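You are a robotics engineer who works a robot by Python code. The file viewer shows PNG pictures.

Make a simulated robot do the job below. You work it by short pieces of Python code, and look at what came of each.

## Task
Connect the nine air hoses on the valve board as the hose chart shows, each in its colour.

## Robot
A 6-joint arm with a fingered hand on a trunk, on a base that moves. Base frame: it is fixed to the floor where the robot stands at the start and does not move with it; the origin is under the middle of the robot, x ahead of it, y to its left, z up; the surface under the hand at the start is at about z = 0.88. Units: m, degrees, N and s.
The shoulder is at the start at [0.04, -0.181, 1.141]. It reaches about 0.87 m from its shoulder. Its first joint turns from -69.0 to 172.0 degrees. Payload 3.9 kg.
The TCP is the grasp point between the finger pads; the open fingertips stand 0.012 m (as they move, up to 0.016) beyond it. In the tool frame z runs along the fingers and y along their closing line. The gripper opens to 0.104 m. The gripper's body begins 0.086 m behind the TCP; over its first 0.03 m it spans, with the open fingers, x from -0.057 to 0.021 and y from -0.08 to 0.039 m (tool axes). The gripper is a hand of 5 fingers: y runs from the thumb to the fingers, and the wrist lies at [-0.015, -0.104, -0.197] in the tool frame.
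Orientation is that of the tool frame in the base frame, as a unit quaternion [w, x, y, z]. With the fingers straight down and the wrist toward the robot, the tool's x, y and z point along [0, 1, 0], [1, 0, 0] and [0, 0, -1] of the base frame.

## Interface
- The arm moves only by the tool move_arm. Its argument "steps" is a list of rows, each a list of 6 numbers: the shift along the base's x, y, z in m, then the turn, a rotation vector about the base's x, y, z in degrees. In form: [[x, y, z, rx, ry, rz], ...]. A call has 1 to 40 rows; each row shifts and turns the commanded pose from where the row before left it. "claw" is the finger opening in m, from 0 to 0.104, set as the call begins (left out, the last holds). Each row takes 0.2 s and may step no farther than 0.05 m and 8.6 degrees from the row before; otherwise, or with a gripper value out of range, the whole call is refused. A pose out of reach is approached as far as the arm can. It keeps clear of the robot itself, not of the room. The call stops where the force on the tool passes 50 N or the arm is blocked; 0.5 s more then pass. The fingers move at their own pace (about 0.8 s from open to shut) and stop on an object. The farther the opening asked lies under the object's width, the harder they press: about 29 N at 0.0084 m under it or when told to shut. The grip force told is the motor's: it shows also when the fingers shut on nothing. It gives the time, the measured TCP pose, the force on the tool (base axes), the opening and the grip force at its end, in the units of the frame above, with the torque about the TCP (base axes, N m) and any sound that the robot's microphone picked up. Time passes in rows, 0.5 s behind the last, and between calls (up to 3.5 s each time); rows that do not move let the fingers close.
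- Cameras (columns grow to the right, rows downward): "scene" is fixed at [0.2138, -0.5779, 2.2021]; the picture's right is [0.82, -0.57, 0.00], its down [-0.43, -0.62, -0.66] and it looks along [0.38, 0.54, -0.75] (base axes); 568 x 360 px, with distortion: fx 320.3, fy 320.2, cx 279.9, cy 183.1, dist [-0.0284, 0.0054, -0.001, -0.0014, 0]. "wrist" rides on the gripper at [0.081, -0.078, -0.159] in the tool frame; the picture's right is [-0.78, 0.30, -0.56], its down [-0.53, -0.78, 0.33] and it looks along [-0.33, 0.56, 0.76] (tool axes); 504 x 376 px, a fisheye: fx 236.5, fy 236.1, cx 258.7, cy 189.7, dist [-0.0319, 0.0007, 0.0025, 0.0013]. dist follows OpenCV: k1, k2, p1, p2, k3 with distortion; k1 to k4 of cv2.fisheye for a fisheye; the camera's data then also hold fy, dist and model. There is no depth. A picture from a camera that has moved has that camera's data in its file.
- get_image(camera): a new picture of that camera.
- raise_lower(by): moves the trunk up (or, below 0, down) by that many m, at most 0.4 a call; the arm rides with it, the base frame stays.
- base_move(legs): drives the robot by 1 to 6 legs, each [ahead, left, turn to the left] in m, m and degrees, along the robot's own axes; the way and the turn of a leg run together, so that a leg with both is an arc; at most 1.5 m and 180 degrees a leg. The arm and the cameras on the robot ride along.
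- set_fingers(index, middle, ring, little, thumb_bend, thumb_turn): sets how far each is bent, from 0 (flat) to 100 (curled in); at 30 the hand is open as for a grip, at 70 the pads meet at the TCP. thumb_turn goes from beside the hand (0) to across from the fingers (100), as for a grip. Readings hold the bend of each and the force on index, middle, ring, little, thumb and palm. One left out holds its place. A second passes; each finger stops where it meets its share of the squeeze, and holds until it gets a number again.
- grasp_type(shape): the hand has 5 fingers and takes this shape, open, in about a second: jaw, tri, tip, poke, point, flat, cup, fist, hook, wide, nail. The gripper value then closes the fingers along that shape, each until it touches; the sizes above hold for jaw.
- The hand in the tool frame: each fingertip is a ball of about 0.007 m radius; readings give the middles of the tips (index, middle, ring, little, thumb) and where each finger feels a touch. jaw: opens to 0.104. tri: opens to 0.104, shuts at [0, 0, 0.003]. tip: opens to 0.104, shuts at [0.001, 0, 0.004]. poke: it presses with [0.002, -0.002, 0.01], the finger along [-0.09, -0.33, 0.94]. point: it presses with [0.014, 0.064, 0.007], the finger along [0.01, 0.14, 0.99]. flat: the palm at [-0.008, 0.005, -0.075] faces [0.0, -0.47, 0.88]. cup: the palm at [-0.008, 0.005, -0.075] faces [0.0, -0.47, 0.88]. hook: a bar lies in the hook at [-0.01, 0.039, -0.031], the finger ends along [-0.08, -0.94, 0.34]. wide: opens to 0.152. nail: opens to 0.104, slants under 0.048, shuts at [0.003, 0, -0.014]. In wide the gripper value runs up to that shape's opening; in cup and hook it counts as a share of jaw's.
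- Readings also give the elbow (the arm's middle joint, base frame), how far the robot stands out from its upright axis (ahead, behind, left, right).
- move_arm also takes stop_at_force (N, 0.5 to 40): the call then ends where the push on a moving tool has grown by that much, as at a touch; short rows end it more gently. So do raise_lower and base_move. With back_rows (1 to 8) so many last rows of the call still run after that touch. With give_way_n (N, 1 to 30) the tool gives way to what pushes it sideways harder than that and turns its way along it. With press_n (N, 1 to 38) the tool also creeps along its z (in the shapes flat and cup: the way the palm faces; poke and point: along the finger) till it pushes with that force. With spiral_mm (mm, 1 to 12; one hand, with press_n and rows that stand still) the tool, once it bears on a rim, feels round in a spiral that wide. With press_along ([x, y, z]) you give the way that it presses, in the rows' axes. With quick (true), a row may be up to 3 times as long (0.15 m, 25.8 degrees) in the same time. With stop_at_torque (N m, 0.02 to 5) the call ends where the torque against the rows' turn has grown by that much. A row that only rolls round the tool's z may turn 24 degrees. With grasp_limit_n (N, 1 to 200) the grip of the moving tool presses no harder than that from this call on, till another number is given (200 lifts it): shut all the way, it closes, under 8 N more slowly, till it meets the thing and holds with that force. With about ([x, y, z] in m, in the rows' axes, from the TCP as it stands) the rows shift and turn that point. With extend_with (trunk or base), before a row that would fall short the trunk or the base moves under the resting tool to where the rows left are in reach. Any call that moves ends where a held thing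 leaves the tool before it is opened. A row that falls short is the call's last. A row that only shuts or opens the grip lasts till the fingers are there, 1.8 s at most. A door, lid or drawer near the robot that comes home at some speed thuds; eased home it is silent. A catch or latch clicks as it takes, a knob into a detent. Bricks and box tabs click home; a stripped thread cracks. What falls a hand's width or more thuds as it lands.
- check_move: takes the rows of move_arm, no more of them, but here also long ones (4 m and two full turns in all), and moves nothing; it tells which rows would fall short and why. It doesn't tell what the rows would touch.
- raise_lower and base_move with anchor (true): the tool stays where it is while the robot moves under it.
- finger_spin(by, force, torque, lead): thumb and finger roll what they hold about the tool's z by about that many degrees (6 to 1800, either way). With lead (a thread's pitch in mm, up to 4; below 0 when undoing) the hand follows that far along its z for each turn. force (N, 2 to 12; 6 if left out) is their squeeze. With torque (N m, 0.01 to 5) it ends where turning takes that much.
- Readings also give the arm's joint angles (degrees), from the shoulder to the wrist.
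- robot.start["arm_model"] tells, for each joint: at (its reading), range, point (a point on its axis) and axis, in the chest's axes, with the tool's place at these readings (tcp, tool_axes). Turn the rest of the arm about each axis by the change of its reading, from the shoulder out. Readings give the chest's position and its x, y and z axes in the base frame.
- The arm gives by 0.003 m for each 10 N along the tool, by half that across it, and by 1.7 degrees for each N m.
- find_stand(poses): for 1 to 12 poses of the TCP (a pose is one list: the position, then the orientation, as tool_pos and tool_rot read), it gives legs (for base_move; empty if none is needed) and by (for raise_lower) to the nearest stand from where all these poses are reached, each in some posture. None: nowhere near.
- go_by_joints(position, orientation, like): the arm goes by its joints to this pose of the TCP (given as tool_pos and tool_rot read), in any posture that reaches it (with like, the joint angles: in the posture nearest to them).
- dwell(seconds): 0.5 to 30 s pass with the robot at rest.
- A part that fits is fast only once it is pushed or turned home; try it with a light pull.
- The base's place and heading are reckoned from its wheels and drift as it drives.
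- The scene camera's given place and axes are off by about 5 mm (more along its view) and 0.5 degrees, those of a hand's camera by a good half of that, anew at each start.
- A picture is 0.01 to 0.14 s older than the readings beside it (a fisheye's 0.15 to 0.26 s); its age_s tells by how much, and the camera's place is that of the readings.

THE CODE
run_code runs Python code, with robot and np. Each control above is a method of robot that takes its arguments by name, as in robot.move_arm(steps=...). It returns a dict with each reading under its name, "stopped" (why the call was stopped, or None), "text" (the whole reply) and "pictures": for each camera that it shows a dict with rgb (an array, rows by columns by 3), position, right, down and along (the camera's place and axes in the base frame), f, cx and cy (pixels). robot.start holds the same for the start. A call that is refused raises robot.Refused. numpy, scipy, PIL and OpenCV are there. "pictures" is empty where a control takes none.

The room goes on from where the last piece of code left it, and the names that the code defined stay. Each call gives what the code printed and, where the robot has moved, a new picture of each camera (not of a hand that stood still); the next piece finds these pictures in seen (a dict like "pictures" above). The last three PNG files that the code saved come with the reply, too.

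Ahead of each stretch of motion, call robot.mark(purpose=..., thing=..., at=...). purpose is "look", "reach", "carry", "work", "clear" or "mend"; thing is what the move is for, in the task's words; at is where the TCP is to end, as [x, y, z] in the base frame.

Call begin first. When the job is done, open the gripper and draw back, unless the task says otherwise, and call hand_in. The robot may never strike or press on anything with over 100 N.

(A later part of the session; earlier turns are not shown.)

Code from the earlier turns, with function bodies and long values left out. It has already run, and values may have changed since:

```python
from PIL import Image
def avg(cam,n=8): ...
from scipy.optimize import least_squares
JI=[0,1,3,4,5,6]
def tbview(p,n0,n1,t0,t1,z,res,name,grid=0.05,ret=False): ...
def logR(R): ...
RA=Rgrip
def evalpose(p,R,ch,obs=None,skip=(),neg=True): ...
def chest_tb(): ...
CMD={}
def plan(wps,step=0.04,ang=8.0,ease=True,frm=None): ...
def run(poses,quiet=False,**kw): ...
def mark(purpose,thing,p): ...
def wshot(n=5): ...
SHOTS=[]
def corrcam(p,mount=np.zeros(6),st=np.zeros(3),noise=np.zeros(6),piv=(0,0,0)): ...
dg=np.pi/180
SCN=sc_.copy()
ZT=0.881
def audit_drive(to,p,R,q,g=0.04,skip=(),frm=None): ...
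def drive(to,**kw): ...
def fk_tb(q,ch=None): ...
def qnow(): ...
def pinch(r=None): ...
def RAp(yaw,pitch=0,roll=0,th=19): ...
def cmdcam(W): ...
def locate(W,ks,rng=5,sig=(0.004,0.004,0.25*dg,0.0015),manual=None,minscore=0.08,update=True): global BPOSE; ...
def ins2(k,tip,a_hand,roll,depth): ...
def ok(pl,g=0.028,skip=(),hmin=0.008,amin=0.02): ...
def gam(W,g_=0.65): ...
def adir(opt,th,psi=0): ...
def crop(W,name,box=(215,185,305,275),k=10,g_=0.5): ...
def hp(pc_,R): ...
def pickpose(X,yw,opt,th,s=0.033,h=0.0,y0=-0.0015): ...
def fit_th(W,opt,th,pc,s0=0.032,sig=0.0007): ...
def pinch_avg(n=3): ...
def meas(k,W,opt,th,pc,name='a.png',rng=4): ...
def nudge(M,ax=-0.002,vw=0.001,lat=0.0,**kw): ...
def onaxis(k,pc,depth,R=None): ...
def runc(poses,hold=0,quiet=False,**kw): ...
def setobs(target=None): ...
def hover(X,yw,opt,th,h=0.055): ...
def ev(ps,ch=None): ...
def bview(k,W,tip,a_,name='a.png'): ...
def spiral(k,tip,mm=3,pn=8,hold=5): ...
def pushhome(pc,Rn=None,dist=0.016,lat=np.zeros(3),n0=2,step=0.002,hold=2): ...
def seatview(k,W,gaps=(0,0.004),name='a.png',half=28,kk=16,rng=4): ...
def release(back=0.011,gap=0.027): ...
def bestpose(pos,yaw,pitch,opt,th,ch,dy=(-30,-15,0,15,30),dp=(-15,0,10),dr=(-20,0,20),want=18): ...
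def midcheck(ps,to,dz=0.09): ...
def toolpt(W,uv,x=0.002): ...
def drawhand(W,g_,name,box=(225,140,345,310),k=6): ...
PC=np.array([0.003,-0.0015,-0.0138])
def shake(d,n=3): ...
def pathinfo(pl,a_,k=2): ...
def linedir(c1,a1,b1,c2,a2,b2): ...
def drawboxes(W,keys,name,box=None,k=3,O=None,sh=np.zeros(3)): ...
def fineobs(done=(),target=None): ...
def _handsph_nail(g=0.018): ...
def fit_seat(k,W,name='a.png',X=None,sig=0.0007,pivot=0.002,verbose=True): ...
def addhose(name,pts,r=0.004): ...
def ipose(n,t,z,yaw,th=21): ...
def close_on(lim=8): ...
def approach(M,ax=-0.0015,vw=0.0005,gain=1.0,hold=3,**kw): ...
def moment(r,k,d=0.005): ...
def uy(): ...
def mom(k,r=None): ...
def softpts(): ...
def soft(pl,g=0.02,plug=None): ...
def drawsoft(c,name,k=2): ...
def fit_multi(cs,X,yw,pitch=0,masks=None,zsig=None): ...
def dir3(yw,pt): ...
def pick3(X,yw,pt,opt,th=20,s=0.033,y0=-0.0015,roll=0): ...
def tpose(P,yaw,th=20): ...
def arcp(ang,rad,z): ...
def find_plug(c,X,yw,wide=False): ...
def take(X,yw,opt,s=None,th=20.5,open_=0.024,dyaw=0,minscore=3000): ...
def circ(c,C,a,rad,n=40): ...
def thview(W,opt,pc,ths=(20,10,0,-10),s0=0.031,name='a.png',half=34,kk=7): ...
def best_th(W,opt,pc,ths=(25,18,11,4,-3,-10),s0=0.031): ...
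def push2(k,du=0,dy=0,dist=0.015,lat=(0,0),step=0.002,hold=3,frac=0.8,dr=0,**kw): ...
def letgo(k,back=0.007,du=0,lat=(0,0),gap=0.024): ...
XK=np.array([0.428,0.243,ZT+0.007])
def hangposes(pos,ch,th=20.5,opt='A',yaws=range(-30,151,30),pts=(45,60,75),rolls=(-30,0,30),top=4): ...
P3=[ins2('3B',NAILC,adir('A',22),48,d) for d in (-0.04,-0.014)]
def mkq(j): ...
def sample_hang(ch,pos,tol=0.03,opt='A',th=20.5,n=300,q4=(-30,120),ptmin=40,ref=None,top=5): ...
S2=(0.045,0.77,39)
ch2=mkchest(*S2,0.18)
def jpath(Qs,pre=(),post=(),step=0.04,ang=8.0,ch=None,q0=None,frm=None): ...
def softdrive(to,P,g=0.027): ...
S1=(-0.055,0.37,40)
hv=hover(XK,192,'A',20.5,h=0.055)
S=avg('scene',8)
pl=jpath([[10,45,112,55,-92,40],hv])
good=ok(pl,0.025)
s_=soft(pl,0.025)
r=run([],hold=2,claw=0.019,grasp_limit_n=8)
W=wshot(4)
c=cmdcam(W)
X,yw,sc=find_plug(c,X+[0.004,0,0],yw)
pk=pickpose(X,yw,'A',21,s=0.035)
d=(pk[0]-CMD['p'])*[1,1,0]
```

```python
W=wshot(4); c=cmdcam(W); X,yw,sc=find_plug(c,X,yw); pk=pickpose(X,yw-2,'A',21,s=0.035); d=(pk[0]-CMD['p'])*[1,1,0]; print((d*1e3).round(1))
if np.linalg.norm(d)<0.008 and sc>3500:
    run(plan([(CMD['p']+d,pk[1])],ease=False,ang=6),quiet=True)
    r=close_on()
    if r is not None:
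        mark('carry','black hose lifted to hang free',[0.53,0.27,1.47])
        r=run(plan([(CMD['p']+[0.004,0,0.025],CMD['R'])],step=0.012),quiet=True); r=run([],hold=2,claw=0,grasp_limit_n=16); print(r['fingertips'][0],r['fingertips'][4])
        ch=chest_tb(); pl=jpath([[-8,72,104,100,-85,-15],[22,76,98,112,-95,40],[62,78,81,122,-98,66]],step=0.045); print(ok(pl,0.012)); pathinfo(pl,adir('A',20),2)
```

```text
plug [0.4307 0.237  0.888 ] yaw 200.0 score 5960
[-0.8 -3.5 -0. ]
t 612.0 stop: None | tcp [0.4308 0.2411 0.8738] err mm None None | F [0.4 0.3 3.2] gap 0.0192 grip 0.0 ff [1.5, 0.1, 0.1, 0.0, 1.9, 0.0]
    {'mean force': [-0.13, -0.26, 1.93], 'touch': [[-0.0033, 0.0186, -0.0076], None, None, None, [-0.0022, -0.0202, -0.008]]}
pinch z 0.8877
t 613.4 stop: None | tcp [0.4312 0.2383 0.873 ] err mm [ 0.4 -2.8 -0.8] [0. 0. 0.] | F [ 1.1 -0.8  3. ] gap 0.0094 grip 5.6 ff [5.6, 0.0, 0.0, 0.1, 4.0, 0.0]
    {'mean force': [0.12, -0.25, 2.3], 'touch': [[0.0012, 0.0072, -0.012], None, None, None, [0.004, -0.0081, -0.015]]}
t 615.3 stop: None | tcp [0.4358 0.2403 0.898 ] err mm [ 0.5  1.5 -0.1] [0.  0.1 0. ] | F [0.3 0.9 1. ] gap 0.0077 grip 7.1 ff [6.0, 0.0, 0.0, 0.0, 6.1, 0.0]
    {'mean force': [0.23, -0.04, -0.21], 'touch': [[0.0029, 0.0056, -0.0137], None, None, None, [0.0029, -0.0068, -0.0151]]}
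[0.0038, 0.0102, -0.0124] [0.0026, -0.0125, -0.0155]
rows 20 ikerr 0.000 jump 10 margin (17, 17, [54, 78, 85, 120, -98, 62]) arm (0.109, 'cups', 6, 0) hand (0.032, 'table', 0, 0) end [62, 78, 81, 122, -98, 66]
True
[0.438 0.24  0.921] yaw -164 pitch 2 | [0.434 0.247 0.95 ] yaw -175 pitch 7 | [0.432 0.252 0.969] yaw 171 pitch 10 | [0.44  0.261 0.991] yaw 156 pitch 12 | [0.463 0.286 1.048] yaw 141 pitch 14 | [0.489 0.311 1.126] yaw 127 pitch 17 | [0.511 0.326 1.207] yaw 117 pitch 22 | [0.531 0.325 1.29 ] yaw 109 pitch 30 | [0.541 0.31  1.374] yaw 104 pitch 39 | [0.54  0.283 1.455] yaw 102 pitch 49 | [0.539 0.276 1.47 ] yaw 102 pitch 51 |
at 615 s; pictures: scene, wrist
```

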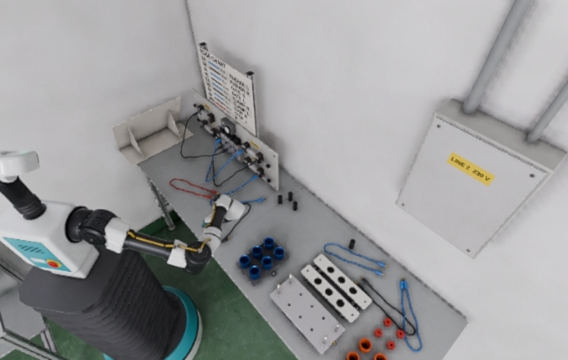

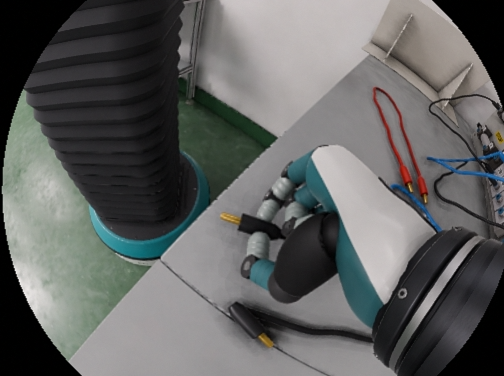

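```python
print('S1'); HQ=sample_hang(ch,[0.55,0.30,1.475],n=12,ref=np.array([60,70,85,110,-95,80]),top=4,ptmin=62)
print('S2'); HQ2=sample_hang(ch2,[0.50,0.85,1.45],n=12,ref=np.array([60,60,100,110,-90,80]),top=3,ptmin=62)
def pivtorque(pl,a_):
    return [round(float(np.cross(R@a_,[0,0,1])@R[:,1]),2) for p,R in pl]
print(pivtorque(pl,adir('A',20)))
```

```text
S1
   (np.float64(1.96), [48, 29, 129, -30, -97, 112], [0.552, 0.3, 1.476], 75)
   (np.float64(2.84), [67, 69, 73, 123, -98, 64], [0.558, 0.303, 1.48], 62)
   (np.float64(5.89), [-8, 101, 129, -22, -97, -139], [0.552, 0.301, 1.475], 72)
   (np.float64(247.03), [34, 23, 118, 73, 39, -32], [0.539, 0.41, 1.504], 38)
S2
   (np.float64(1.75), [35, 78, 123, 121, -45, 84], [0.503, 0.859, 1.454], 65)
   (np.float64(6.96), [3, 68, 131, -31, -12, -139], [0.505, 0.855, 1.452], 74)
   (np.float64(19.05), [50, -9, 141, -19, -99, 79], [0.533, 0.86, 1.461], 69)
[1.0, 0.98, 0.96, 0.93, 0.91, 0.88, 0.85, 0.83, 0.81, 0.79, 0.78, 0.77, 0.76, 0.75, 0.73, 0.71, 0.67, 0.63, 0.58, 0.56]
at 615 s; pictures: none, as the robot has not moved
```

```python
H2=sample_hang(ch2,[0.50,0.845,1.49],n=8,ref=np.array([50,66,110,120,-70,80]),top=2,ptmin=50)[0][1]
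pl=jpath([[-8,72,104,100,-85,-15],[25,76,96,114,-95,42],[64,73,78,122,-97,66],H2],step=0.045); good=ok(pl,0.012); pathinfo(pl,adir('A',20),2); print(pivtorque(pl,adir('A',20))[::2])
if good:
    r=run(pl,hold=2); print(r['fingertips'][0],r['fingertips'][4]); W=wshot(4); S=avg('scene',3); Image.fromarray(S['rgb'][60:300,80:340]).resize((1040,960),Image.BICUBIC).save('b.png')
    crop(W,'a.png',box=(210,195,290,255),k=10,g_=0.5)
```

```text
(np.float64(0.03), [46, 71, 118, 120, -59, 86], [0.5, 0.846, 1.49], 64)
   (np.float64(4.37), [23, -5, 131, -30, -16, 117], [0.508, 0.846, 1.489], 57)
rows 25 ikerr 0.000 jump 10 margin (18, 16, [52, 74, 84, 120, -97, 57]) arm (0.11, 'cups', 6, 0) hand (0.032, 'table', 0, 0) end [46, 71, 118, 120, -59, 86]
[0.438 0.24  0.921] yaw -164 pitch 2 | [0.434 0.247 0.951] yaw -176 pitch 7 | [0.432 0.252 0.97 ] yaw 170 pitch 10 | [0.442 0.263 0.996] yaw 155 pitch 12 | [0.468 0.289 1.059] yaw 139 pitch 15 | [0.495 0.313 1.139] yaw 126 pitch 19 | [0.517 0.328 1.223] yaw 116 pitch 25 | [0.538 0.329 1.308] yaw 111 pitch 34 | [0.548 0.316 1.394] yaw 109 pitch 45 | [0.549 0.296 1.474] yaw 103 pitch 56 | [0.519 0.366 1.499] yaw 98 pitch 61 | [0.465 0.435 1.487] yaw 103 pitch 63 | [0.421 0.471 1.462] yaw 106 pitch 64 | [0.421 0.471 1.462] yaw 106 pitch 64 | 
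[1.0, 0.96, 0.9, 0.84, 0.8, 0.78, 0.75, 0.71, 0.64, 0.48, 0.41, 0.39, 0.38]
t 621.5 stop: None | tcp [0.4131 0.4813 1.4548] err mm [ 0.7 -0.3 -2.9] [0.2 0.6 0.1] | F [-0.2  0.  -0.4] gap 0.007 grip 6.9 ff [6.1, 0.1, 0.0, 0.1, 6.0, 0.0]
    {'mean force': [-0.14, 0.12, -0.71], 'touch': [[0.0038, 0.0051, -0.0137], None, None, None, [0.0051, -0.008, -0.015]]}
[0.0038, 0.0102, -0.0124] [0.0026, -0.013, -0.0149]
at 624 s; pictures: scene, wrist, b.png, a.png
```

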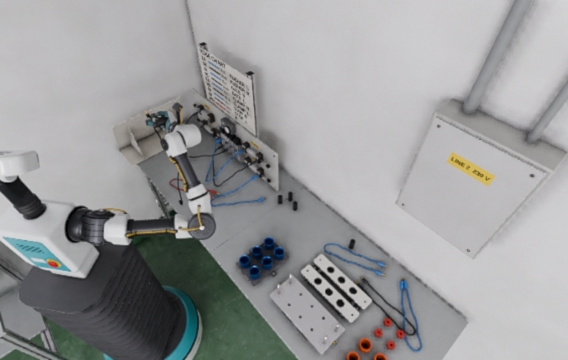

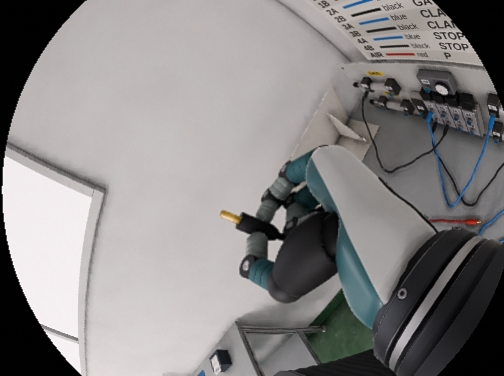

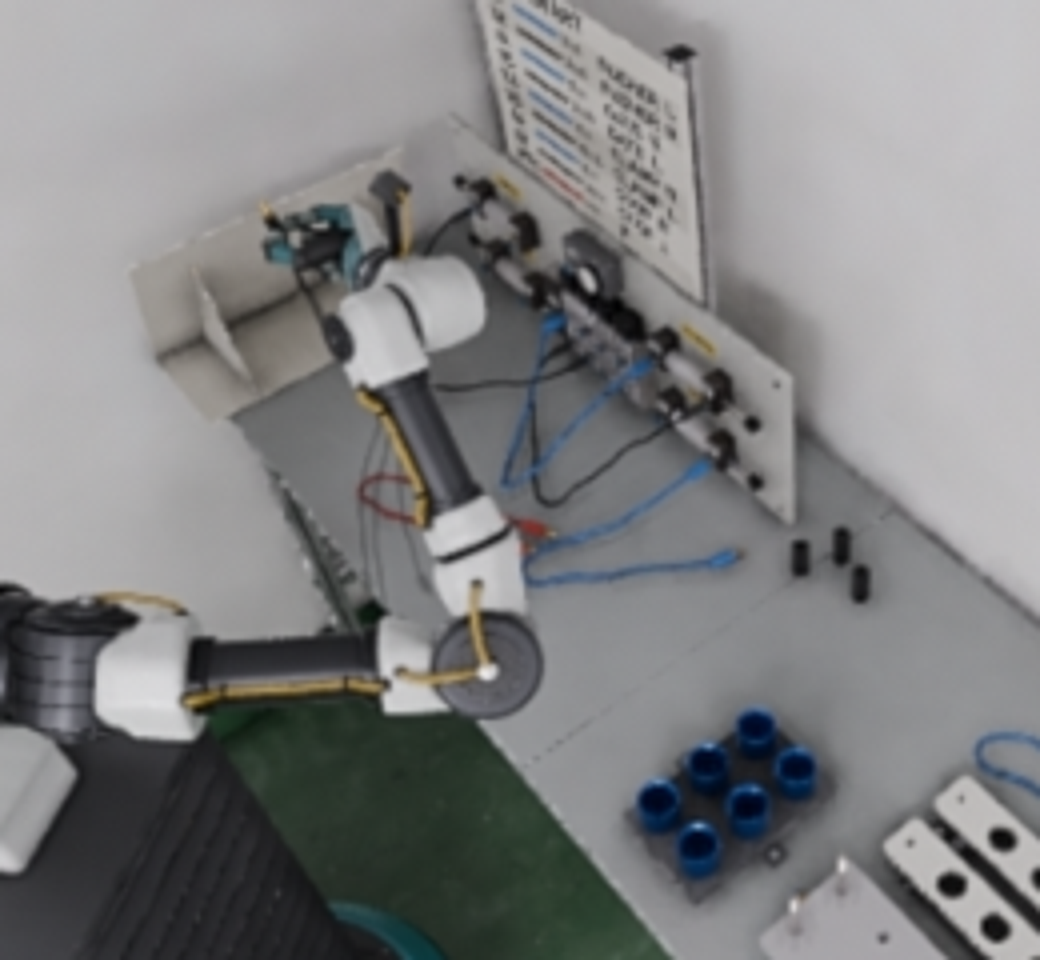

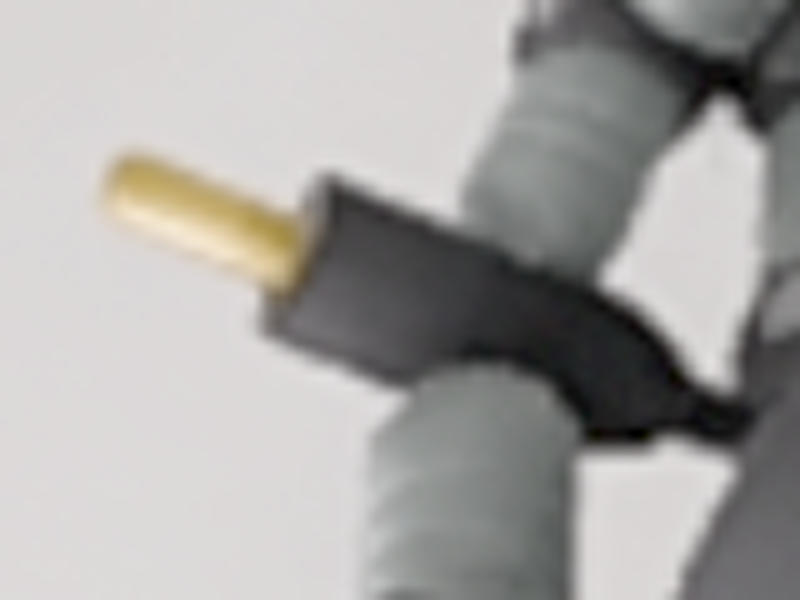

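```python
mark('carry','black hose to the bench at front left',[0.50,0.85,1.46])
audit_drive(S2,CMD['p'],CMD['R'],qnow(),0.012)
r=drive(S2); ch=chest_tb(); print((CMD['p']+CMD['R']@PC).round(3),qnow()[JI].round())
fr=[robot.get_image(camera='scene') for _ in range(4)]
J=Image.new('RGB',(1600,640))
for i,q in enumerate(fr): J.paste(Image.fromarray(q['pictures']['scene']['rgb'][70:230,110:210]).resize((400,640),Image.BICUBIC),(400*i,0))
J.save('b.png')
```

```text
drive [ 0.326  0.243 -1.5  ] arm (0.21786222913661224, 'chart', 6, np.float64(1.0)) hand (0.24608836923325528, 'chart', 19, np.float64(1.0)) max n 0.045
t 628.3 stop: None | tcp [0.5152 0.8661 1.4559] err mm None None | F [-0.3  0.4 -0.3] gap 0.007 grip 7.0 ff [6.1, 0.0, 0.0, 0.0, 5.9, 0.1]
    {'touch': [[0.0042, 0.005, -0.0144], None, None, None, [0.004, -0.0081, -0.0149]]}
base [ 0.0525  0.7679 39.4   ]
[0.524 0.856 1.46 ] [ 46.  71. 119. 119. -59.  87.]
at 630 s; pictures: scene, wrist, b.png
```

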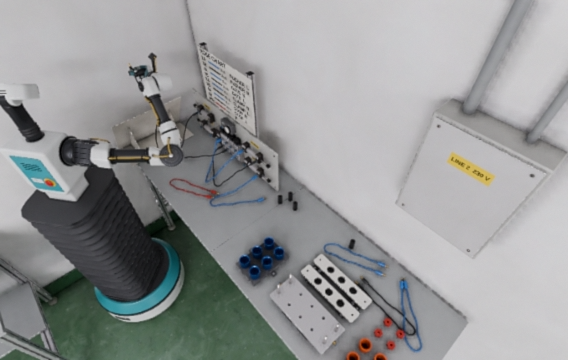

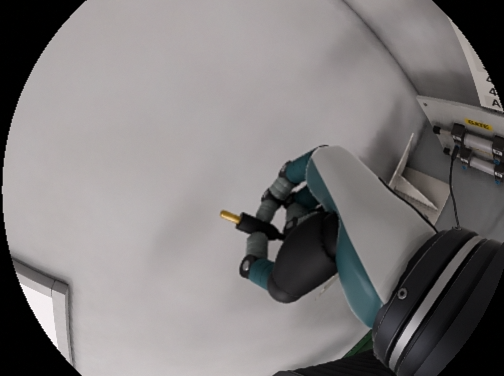

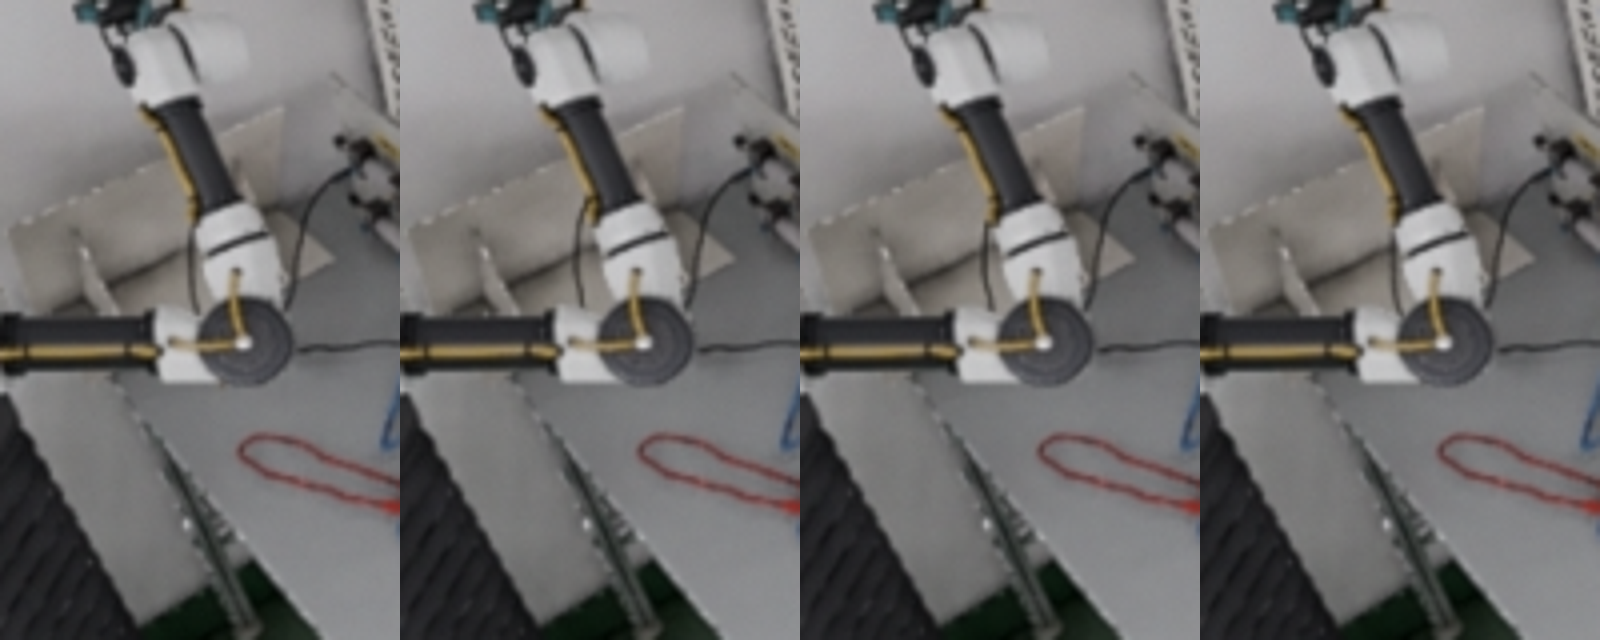

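```python
LO=np.array([-55,-10,28,-140,-100,-155.]); HI=np.array([160,135,132,140,100,155.])
def jvias(pts,q_end,ch=None,q0=None,fr=None,opt='A',th=20,wp=0.0):
    ch=ch or chest_tb(); j0=(qnow() if q0 is None else q0)[JI]; j1=np.array(q_end,float); out=[]; a0=adir(opt,th)
    fr=fr or [(i+1)/(len(pts)+1) for i in range(len(pts))]
    for P,f_ in zip(pts,fr):
        ref=j0+(j1-j0)*f_
        def f(j):
            p,R=fk_tb(mkq(j),ch)[:2]
            return np.r_[(p+R@PC-P)/0.002,(j-ref)/20,np.maximum(0,j-HI)/1.5,np.maximum(0,LO-j)/1.5,wp*(1-(R@a0)[2])]
        out.append(least_squares(f,out[-1] if out else j0,max_nfev=60).x)
    print([x.round().astype(int).tolist() for x in out]); return [list(x) for x in out]
k='3B'; setobs(k)
for y_ in (0,15,30): ev([hp([0.755,0.565,ZT+0.007],RA(y_,22,0))]); soft([hp([0.755,0.565,ZT+0.007],RA(y_,22,0))],0.012)
Pt=hp([0.757,0.562,ZT+0.0085],RA(12,22,0)); Pu=hp([0.745,0.57,0.96],RAp(14,3,8,22)); qe=evalpose(*Pu,ch)[0][JI]
pts=[[0.50,0.855,1.40],[0.515,0.80,1.36],[0.57,0.72,1.26],[0.66,0.63,1.11]]
Q=jvias(pts,qe,fr=[0.1,0.22,0.45,0.72],wp=2)
pl=jpath(Q+[Pu],post=[Pt],step=0.04); good=ok(pl,0.012,skip=('table',)); soft(pl,0.012,adir('A',15)); pathinfo(pl,adir('A',20),2)
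```

```text
26 ([19, 30, 66, -14, -89, 127], (0.057, 'hose 1A', 7)) (-0.0, 'table', 0)
soft {'PUSHER L': (0.023, 0, 14), '1A': (0.005, 0, 7), '1B': (0.014, 0, 6)}
34 ([10, 34, 75, -9, -81, 118], (0.082, 'hose 1A', 7)) (-0.0, 'table', 0)
soft {'PUSHER L': (0.011, 0, 14), '1A': (0.01, 0, 7), '1B': (0.015, 0, 6)}
41 ([3, 39, 81, -2, -71, 110], (0.099, 'table', 7)) (-0.0, 'table', 0)
soft {'PUSHER L': (0.008, 0, 14), '1A': (0.012, 0, 6), '1B': (0.019, 0, 6)}
[[43, 74, 124, 116, -68, 89], [43, 83, 126, 113, -83, 91], [29, 87, 126, 96, -100, 98], [-2, 82, 123, 54, -100, 117]]
rows 24 ikerr 0.000 jump 10 margin (14, 14, [-1, 82, 123, 57, -101, 116]) arm (0.075, 'hose 1A', 7, 23) hand (0.029, 'hose 2B', 6, 23) end [12, 34, 73, -9, -82, 119]
NOT OK ["would fall short: row 16, 17, 18, 19 (row 16: the arm can't take that pose from this posture; short by 0.031 m and 8.0 degrees; another posture of the arm reaches the last pose; with extend_with the robot looks for a place from which the rows are in reach)"]
soft {'PUSHER L': (0.01, 22, 14), '1A': (0.009, 22, 6), '1B': (0.018, 23, 6)}
[0.514 0.859 1.44 ] yaw 105 pitch 60 | [0.501 0.847 1.39 ] yaw 103 pitch 44 | [0.513 0.807 1.364] yaw 99 pitch 30 | [0.534 0.769 1.325] yaw 92 pitch 16 | [0.559 0.732 1.278] yaw 83 pitch 3 | [0.594 0.704 1.22 ] yaw 72 pitch -7 | [0.62  0.674 1.154] yaw 61 pitch -14 | [0.651 0.635 1.108] yaw 48 pitch -15 | [0.699 0.61  1.108] yaw 38 pitch -5 | [0.736 0.578 1.056] yaw 25 pitch 3 | [0.745 0.567 0.98 ] yaw 16 pitch 5 | [0.753 0.566 0.904] yaw 12 pitch 3 | [0.757 0.562 0.89 ] yaw 12 pitch 2 |
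at 634 s; pictures: scene, wrist
```

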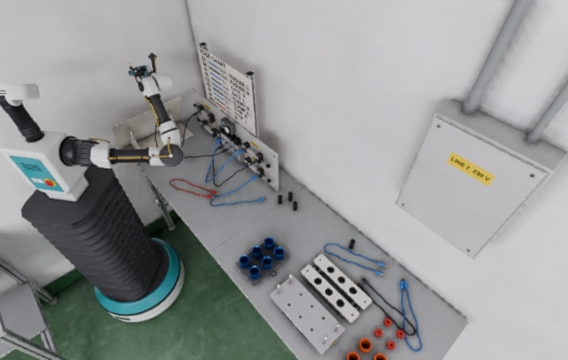

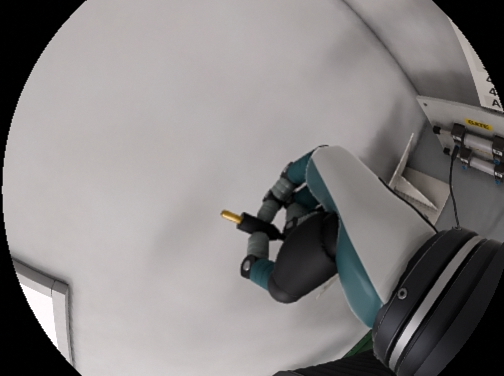

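```python
def jdet(j,ch):
    p,R=fk_tb(mkq(j),ch)[:2]; J=[]
    for i in range(6):
        j2=np.array(j,float); j2[i]+=0.5; p2,R2=fk_tb(mkq(j2),ch)[:2]; J.append(np.r_[p2-p,logR(R2@R.T)]/np.radians(0.5))
    return np.linalg.det(np.array(J))*100
for j in Q+[qnow()[JI],qe,[64,73,78,122,-97,66],[25,76,96,114,-95,42],[-8,72,104,100,-85,-15],[-10,82,113,55,-87,147],[-18,66,84,25,-74,134],[10,67,117,48,-100,123],[69,-4,32,-10,-101,153]]: print(np.round(j),round(jdet(j,ch),2))
def jvias(pts,q_end,ch=None,q0=None,fr=None,opt='A',th=20,wp=0.0,dmin=0.7):
    ch=ch or chest_tb(); j0=(qnow() if q0 is None else q0)[JI]; j1=np.array(q_end,float); out=[]; a0=adir(opt,th); sg=np.sign(jdet(j1,ch))
    fr=fr or [(i+1)/(len(pts)+1) for i in range(len(pts))]
    for P,f_ in zip(pts,fr):
        ref=j0+(j1-j0)*f_
        def f(j):
            p,R=fk_tb(mkq(j),ch)[:2]
            return np.r_[(p+R@PC-P)/0.004,(j-ref)/20,np.maximum(0,j-HI)/1.5,np.maximum(0,LO-j)/1.5,wp*(1-(R@a0)[2]),max(0,dmin-sg*jdet(j,ch))*15]
        out.append(least_squares(f,out[-1] if out else j0,max_nfev=40).x)
    print([x.round().astype(int).tolist() for x in out],[round(jdet(x,ch),2) for x in out]); return [list(x) for x in out]
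```

```text
[ 43.  74. 124. 116. -68.  89.] -0.7
[ 43.  83. 126. 113. -83.  91.] -0.44
[  29.   87.  126.   96. -100.   98.] -0.15
[  -2.   82.  123.   54. -100.  117.] 0.1
[ 46.  71. 119. 119. -59.  87.] -0.82
[  4.  46.  92.   9. -90. 125.] -1.95
[ 64  73  78 122 -97  66] -1.41
[ 25  76  96 114 -95  42] -1.06
[ -8  72 104 100 -85 -15] -1.02
[-10  82 113  55 -87 147] 0.03
[-18  66  84  25 -74 134] -0.98
[  10   67  117   48 -100  123] -0.45
[  69   -4   32  -10 -101  153] -2.38
at 634 s; pictures: none, as the robot has not moved
```

```python
pts=[[0.505,0.86,1.40],[0.525,0.805,1.35],[0.59,0.735,1.24],[0.68,0.65,1.09]]
Q=jvias(pts,qe,fr=[0.1,0.22,0.45,0.72],wp=2,dmin=0.65)
pl=jpath(Q+[Pu],post=[Pt],step=0.04); good=ok(pl,0.012,skip=('table',)); soft(pl,0.012,adir('A',15)); pathinfo(pl,adir('A',20),2); print(pivtorque(pl,adir('A',10))[::2])
```

```text
[[42, 72, 124, 115, -67, 89], [42, 78, 122, 114, -85, 90], [30, 78, 114, 102, -100, 91], [11, 70, 108, 65, -100, 105]] [np.float64(-0.73), np.float64(-0.65), np.float64(-0.64), np.float64(-0.64)]
rows 22 ikerr 0.000 jump 12 margin (15, 13, [11, 70, 108, 65, -100, 105]) arm (0.075, 'hose 1A', 7, 21) hand (0.029, 'hose 2B', 6, 21) end [12, 34, 73, -9, -82, 119]
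soft {'PUSHER L': (0.008, 20, 14), '1A': (0.012, 20, 6), '1B': (0.018, 21, 6)}
[0.516 0.86  1.439] yaw 105 pitch 60 | [0.509 0.847 1.383] yaw 102 pitch 44 | [0.526 0.803 1.348] yaw 96 pitch 29 | [0.561 0.767 1.29 ] yaw 89 pitch 17 | [0.597 0.731 1.231] yaw 81 pitch 6 | [0.633 0.702 1.169] yaw 70 pitch -2 | [0.665 0.668 1.109] yaw 57 pitch -8 | [0.699 0.632 1.072] yaw 43 pitch -9 | [0.729 0.598 1.032] yaw 29 pitch -5 | [0.744 0.573 0.978] yaw 17 pitch 2 | [0.753 0.564 0.905] yaw 12 pitch 3 | [0.757 0.562 0.89 ] yaw 12 pitch 2 | 
[0.28, 0.47, 0.62, 0.67, 0.7, 0.76, 0.83, 0.91, 0.96, 0.96, 0.98]
at 638 s; pictures: scene, wrist
```

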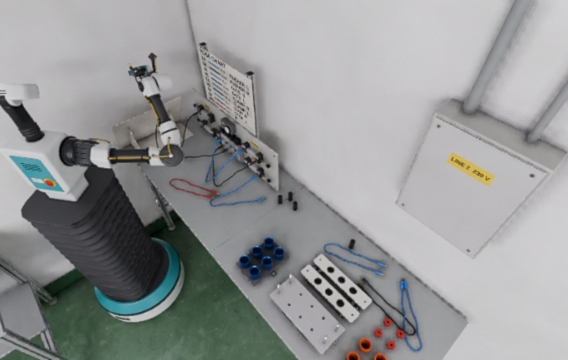

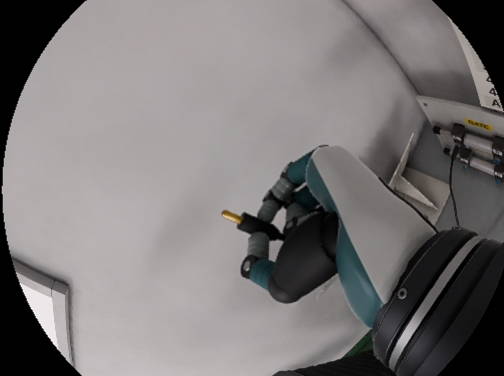

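```python
mark('carry','black hose plug to port 3B',P3[0][0])
pl=jpath(Q+[Pu],step=0.04); r=run(pl,hold=3)
W=wshot(5); pc=pinch(); locate(W,['3B','4B','2A','3A','4A','CLAMP L'],rng=12,sig=(0.01,0.01,0.6*dg,0.0015))
th=best_th(W,'A',pc,(20,12,4,-4,-12),s0=0.034); crop(W,'a.png',box=(210,195,290,255),k=10,g_=0.5)
S=avg('scene',4); cs_=corrcam(S,SCN); tbview(gam(cs_,0.8),0.36,0.90,0.35,1.05,ZT+0.004,0.0007,'b.png')
```

```text
t 644.2 stop: None | tcp [0.7484 0.5714 0.9473] err mm [0.5 0.2 1.1] [-0.1 -0.2 -0.1] | F [-0.2  0.   0.8] gap 0.007 grip 7.5 ff [5.9, 0.0, 0.0, 0.0, 6.0, 0.0]
    {'mean force': [0.28, -0.02, 0.02], 'touch': [[0.0043, 0.0049, -0.0137], None, None, None, [0.0046, -0.0079, -0.0148]]}
board [ 0.8152  0.641   0.2984 -0.0011] shift mm [ 3.9 -0.5 -1.2] res px {'3B': 0.1, '4B': 0.1, '2A': 0.3, '3A': 0.5, '4A': 0.2, 'CLAMP L': 0.1}
  th 20 psi 11.0 off [ 0.7 -0.7] s 32.8 score 6125 tip [34.5  4.1 -2.6]
  th 12 psi 6.5 off [ 0.7 -0.5] s 32.9 score 6195 tip [36.4  1.8 -6.7]
  th 4 psi 2.6 off [ 0.4 -0.7] s 32.2 score 6418 tip [ 36.5  -0.7 -11.6]
  th -4 psi -1.2 off [ 0.3 -0.8] s 33.2 score 6511 tip [ 37.5  -3.  -16.2]
  th -12 psi -5.5 off [ 0.4 -0.8] s 35.1 score 5881 tip [ 38.6  -5.6 -21.1]
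theta -0.6
at 644 s; pictures: scene, wrist, a.png, b.png
```

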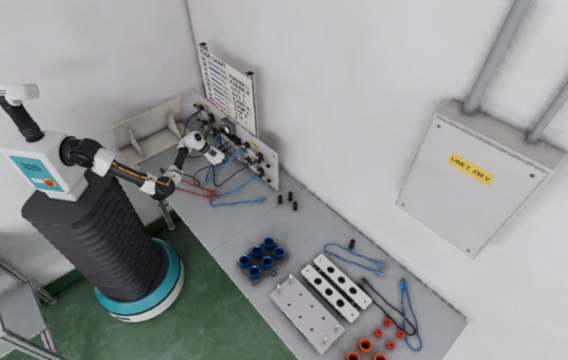

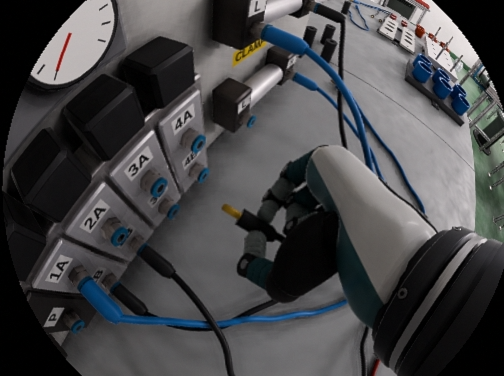

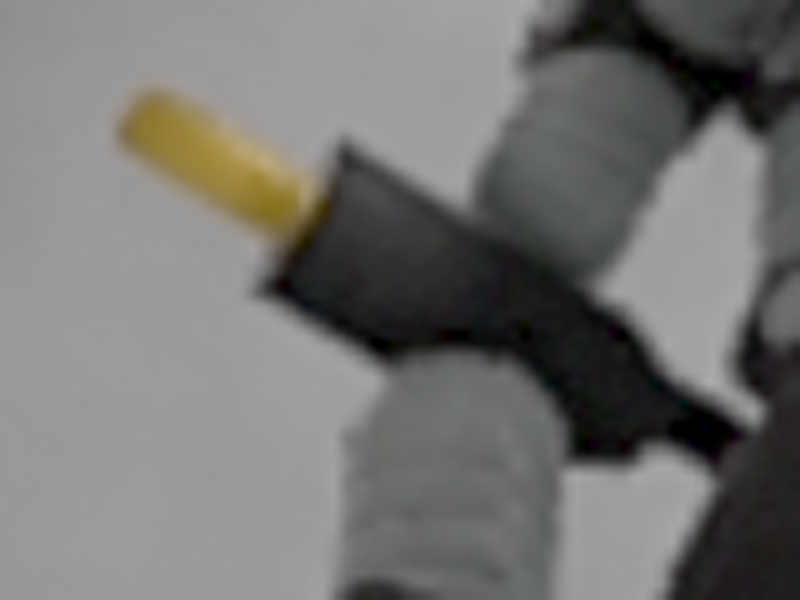

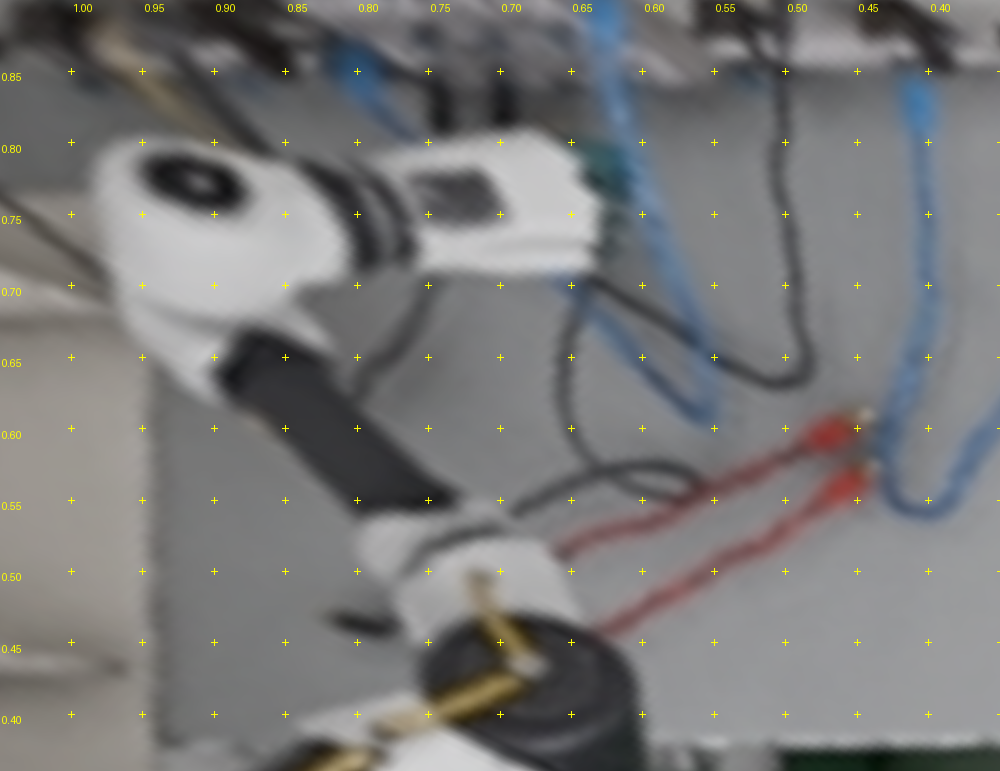

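```python
setobs(k); Pt=hp([0.760,0.562,ZT+0.010],RA(10,25,0))
pl=plan([Pt],step=0.025)
if ok(pl,0.012,skip=('table',)):
    r=run(pl,quiet=True); r=run([],hold=5,press_n=3,press_along=[0,0,-1]); print((CMD['p']+CMD['R']@PC)[2]-ZT,r['fingertips'][0],r['fingertips'][4])
    W=wshot(5); pc=pinch(); th=best_th(W,'A',pc,(27,21,15,9),s0=0.034); crop(W,'a.png',box=(210,195,290,255),k=10,g_=0.5)
```

```text
rows 4 ikerr 0.000 jump 7 margin (26, 0, [6, 42, 89, 4, -89, 123]) arm (0.08, 'hose 1A', 7, 3) hand (0.029, 'hose 2B', 6, 3) end [12, 33, 72, -11, -81, 123]
t 647.1 stop: None | tcp [0.7605 0.5618 0.8732] err mm [-2.4  1.2 -3.7] [-0.2  0.   0. ] | F [0.8 0.5 3.1] gap 0.0075 grip 16.5 ff [13.0, 0.0, 0.1, 0.0, 12.8, 0.0]
    {'mean force': [0.24, -0.05, 1.48], 'touch': [[0.0042, 0.0061, -0.0142], None, None, None, [0.0042, -0.0063, -0.0166]]}
0.005972128105501406 [0.0046, 0.0089, -0.014] [0.0041, -0.0113, -0.0158]
  th 27 psi -1.7 off [ 0.1 -0.4] s 32.2 score 4233 tip [32.8 -1.4 -0.7]
  th 21 psi -4.1 off [ 0.3 -0.4] s 32.3 score 4251 tip [34.2 -2.8 -3.6]
  th 15 psi -7.3 off [ 0.1 -0.3] s 32.0 score 4439 tip [34.8 -4.5 -7.1]
  th 9 psi -9.4 off [ 0.2 -0.5] s 32.5 score 4304 tip [ 35.7  -5.9 -10.2]
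theta 15.7
at 647 s; pictures: scene, wrist, a.png
```

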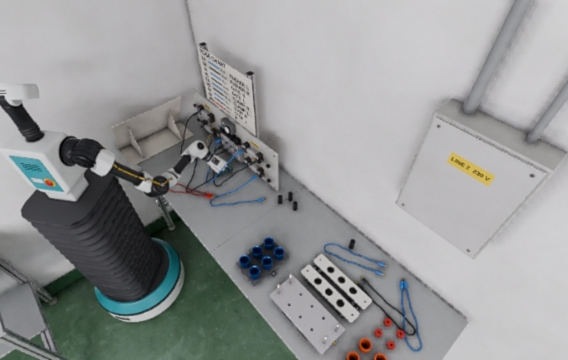

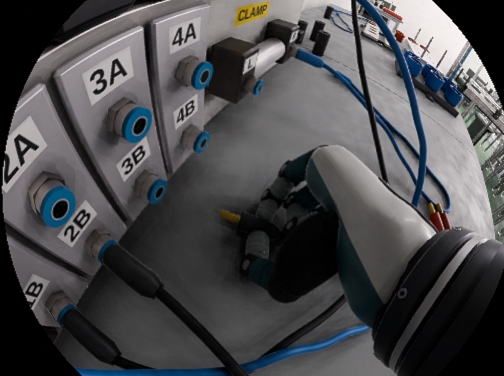

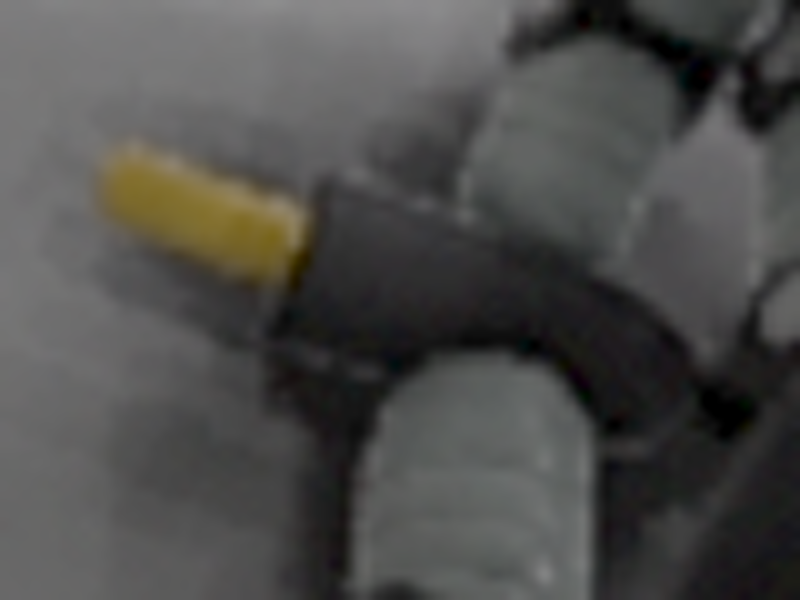

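```python
a0=adir('A',18,-5); tip0=pc+a0*0.032; e=ins2(k,tip0,a0,47,-0.008); ev([e])
pl=plan([(CMD['p']+[0,0,0.02],CMD['R']),hp([0.765,0.585,0.93],RAp(3,0,33,20)),e],step=0.02); good=ok(pl,0.012,skip=('table',),hmin=0.004); soft(pl,0.012,a0)
if good:
    r=run(pl,hold=3,claw=0,grasp_limit_n=20); W=wshot(5); pc=pinch(); print(r['fingertips'][0],r['fingertips'][4])
    locate(W,['3B','4B','2A','3A','4A','CLAMP L']); th=best_th(W,'A',pc,(24,19,14,9),s0=0.033); M=meas(k,W,'A',th,pc)
```

```text
34 ([14, 53, 75, 54, -81, 133], (0.045, 'hose PUSHER L', 6)) (0.021, 'plug 2B', 4)
rows 9 ikerr 0.000 jump 10 margin (28, 2, [10, 40, 80, 6, -87, 125]) arm (0.045, 'hose PUSHER L', 6, 8) hand (0.017, 'gauge', 20, 4) end [14, 53, 75, 54, -81, 133]
soft {'PUSHER L': (0.009, 1, 14), '1A': (0.011, 0, 6), '1B': (0.022, 0, 6), '2B': (0.026, 8, 4)}
t 650.3 stop: None | tcp [0.7744 0.6053 0.9268] err mm [-1.7 -1.8 -0.1] [ 0.1  0.1 -0.4] | F [ 0.3 -0.3  0. ] gap 0.0066 grip 9.4 ff [9.2, 0.0, 0.1, 0.0, 9.1, 0.0]
    {'mean force': [0.1, -0.1, -0.31], 'touch': [[0.0034, 0.0047, -0.0141], None, None, None, [0.0032, -0.008, -0.0144]]}
[0.0037, 0.0084, -0.0142] [0.0031, -0.0132, -0.0151]
board [ 8.132e-01  6.429e-01  4.538e-01 -3.000e-04] shift mm [-2.   1.9  0.7] res px {'3B': 0.3, '4B': 7.2, '2A': 0.4, '3A': 0.1, '4A': 1.3, 'CLAMP L': 0.1}
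  th 24 psi -0.5 off [ 0.5 -0.1] s 33.2 score 6327 tip [33.4 -2.1 -0.3]
  th 19 psi -2.8 off [ 0.4 -0.2] s 32.6 score 6285 tip [34.  -3.4 -3.3]
  th 14 psi -4.8 off [ 0.5 -0.3] s 33.1 score 6529 tip [35.1 -4.7 -5.8]
  th 9 psi -6.8 off [ 0.5 -0.3] s 32.6 score 6738 tip [35.1 -5.8 -8.7]
theta 10.3
  th 10.254220453749216 psi -6.6 off [ 0.4 -0.2] s 32.6 score 6663 tip [35.1 -5.6 -8.1]
  collar 0.21 shift [0.2 0.1 0.1] | tip-mouth ax -7.0 lat -1.3 view -3.8 l [-0.01  0.91  0.41] v [-0.    0.41 -0.91] plug dir [ 0.991 -0.079  0.109]
at 650 s; pictures: scene, wrist, a.png
```

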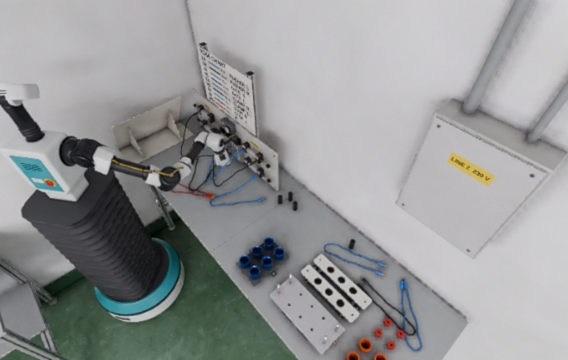

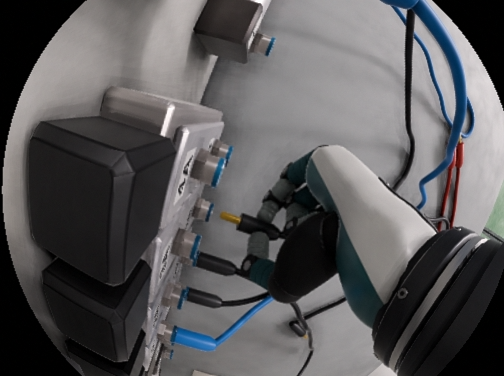

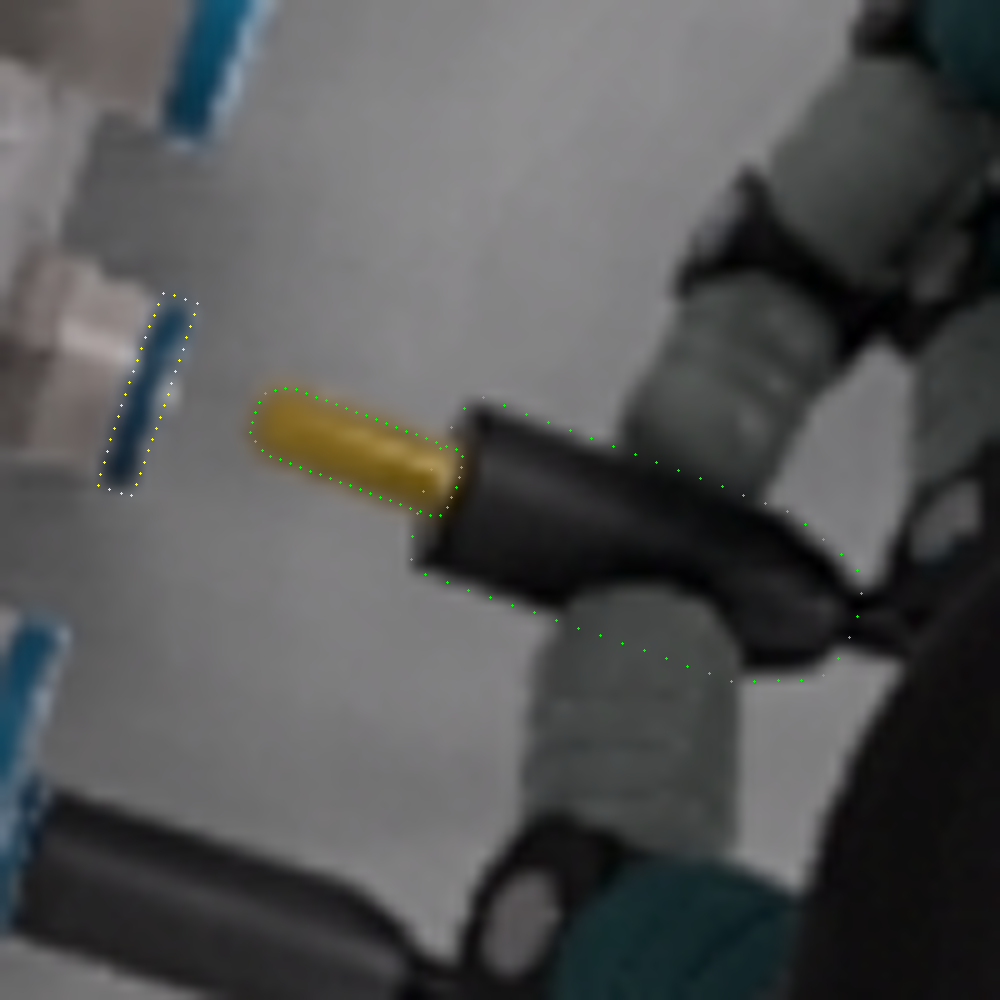

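```python
for t_ in (422.8,456.4):
    w_=[x for x in SHOTS if abs(x['r']['time_s']-t_)<0.05][-1]; print(t_); best_th(w_,'A',pinch(w_['r']),(29,24,19,14,9),s0=0.031)
ims=[crop([x for x in SHOTS if abs(x['r']['time_s']-t_)<0.05][-1],None,box=(215,203,290,248),k=12,g_=0.4) for t_ in (422.8,456.4,540.2,650.3)]
J=Image.new('RGB',(1800,1080))
for i,I in enumerate(ims): J.paste(I,((i%2)*900,(i//2)*540))
J.save('a.png')
```

```text
422.8
  th 29 psi 0.2 off [ 0.5 -0.6] s 30.6 score 6479 tip [29.4 -2.1  1.2]
  th 24 psi -2.0 off [ 0.6 -0.5] s 30.6 score 6722 tip [30.5 -3.2 -1.1]
  th 19 psi -4.4 off [ 0.7 -0.5] s 30.6 score 6822 tip [31.5 -4.5 -3.5]
  th 14 psi -6.6 off [ 0.7 -0.5] s 30.4 score 6926 tip [31.9 -5.6 -6.1]
  th 9 psi -8.6 off [ 0.4 -0.7] s 30.4 score 6934 tip [32.4 -6.8 -9.1]
theta 13.8
456.4
  th 29 psi -1.4 off [ 0.3 -0.1] s 30.2 score 6477 tip [29.8 -1.4  0.5]
  th 24 psi -3.4 off [ 0.2 -0.1] s 30.2 score 6825 tip [30.9 -2.4 -1.9]
  th 19 psi -5.9 off [ 0.3 -0.1] s 30.1 score 6673 tip [31.7 -3.7 -4.4]
  th 14 psi -8.2 off [ 0.2 -0.1] s 29.8 score 6749 tip [32.1 -4.8 -7.1]
  th 9 psi -9.7 off [ 0.1 -0.3] s 30.0 score 6705 tip [32.7 -5.9 -9.6]
theta 18.6
at 650 s; pictures: a.png
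```

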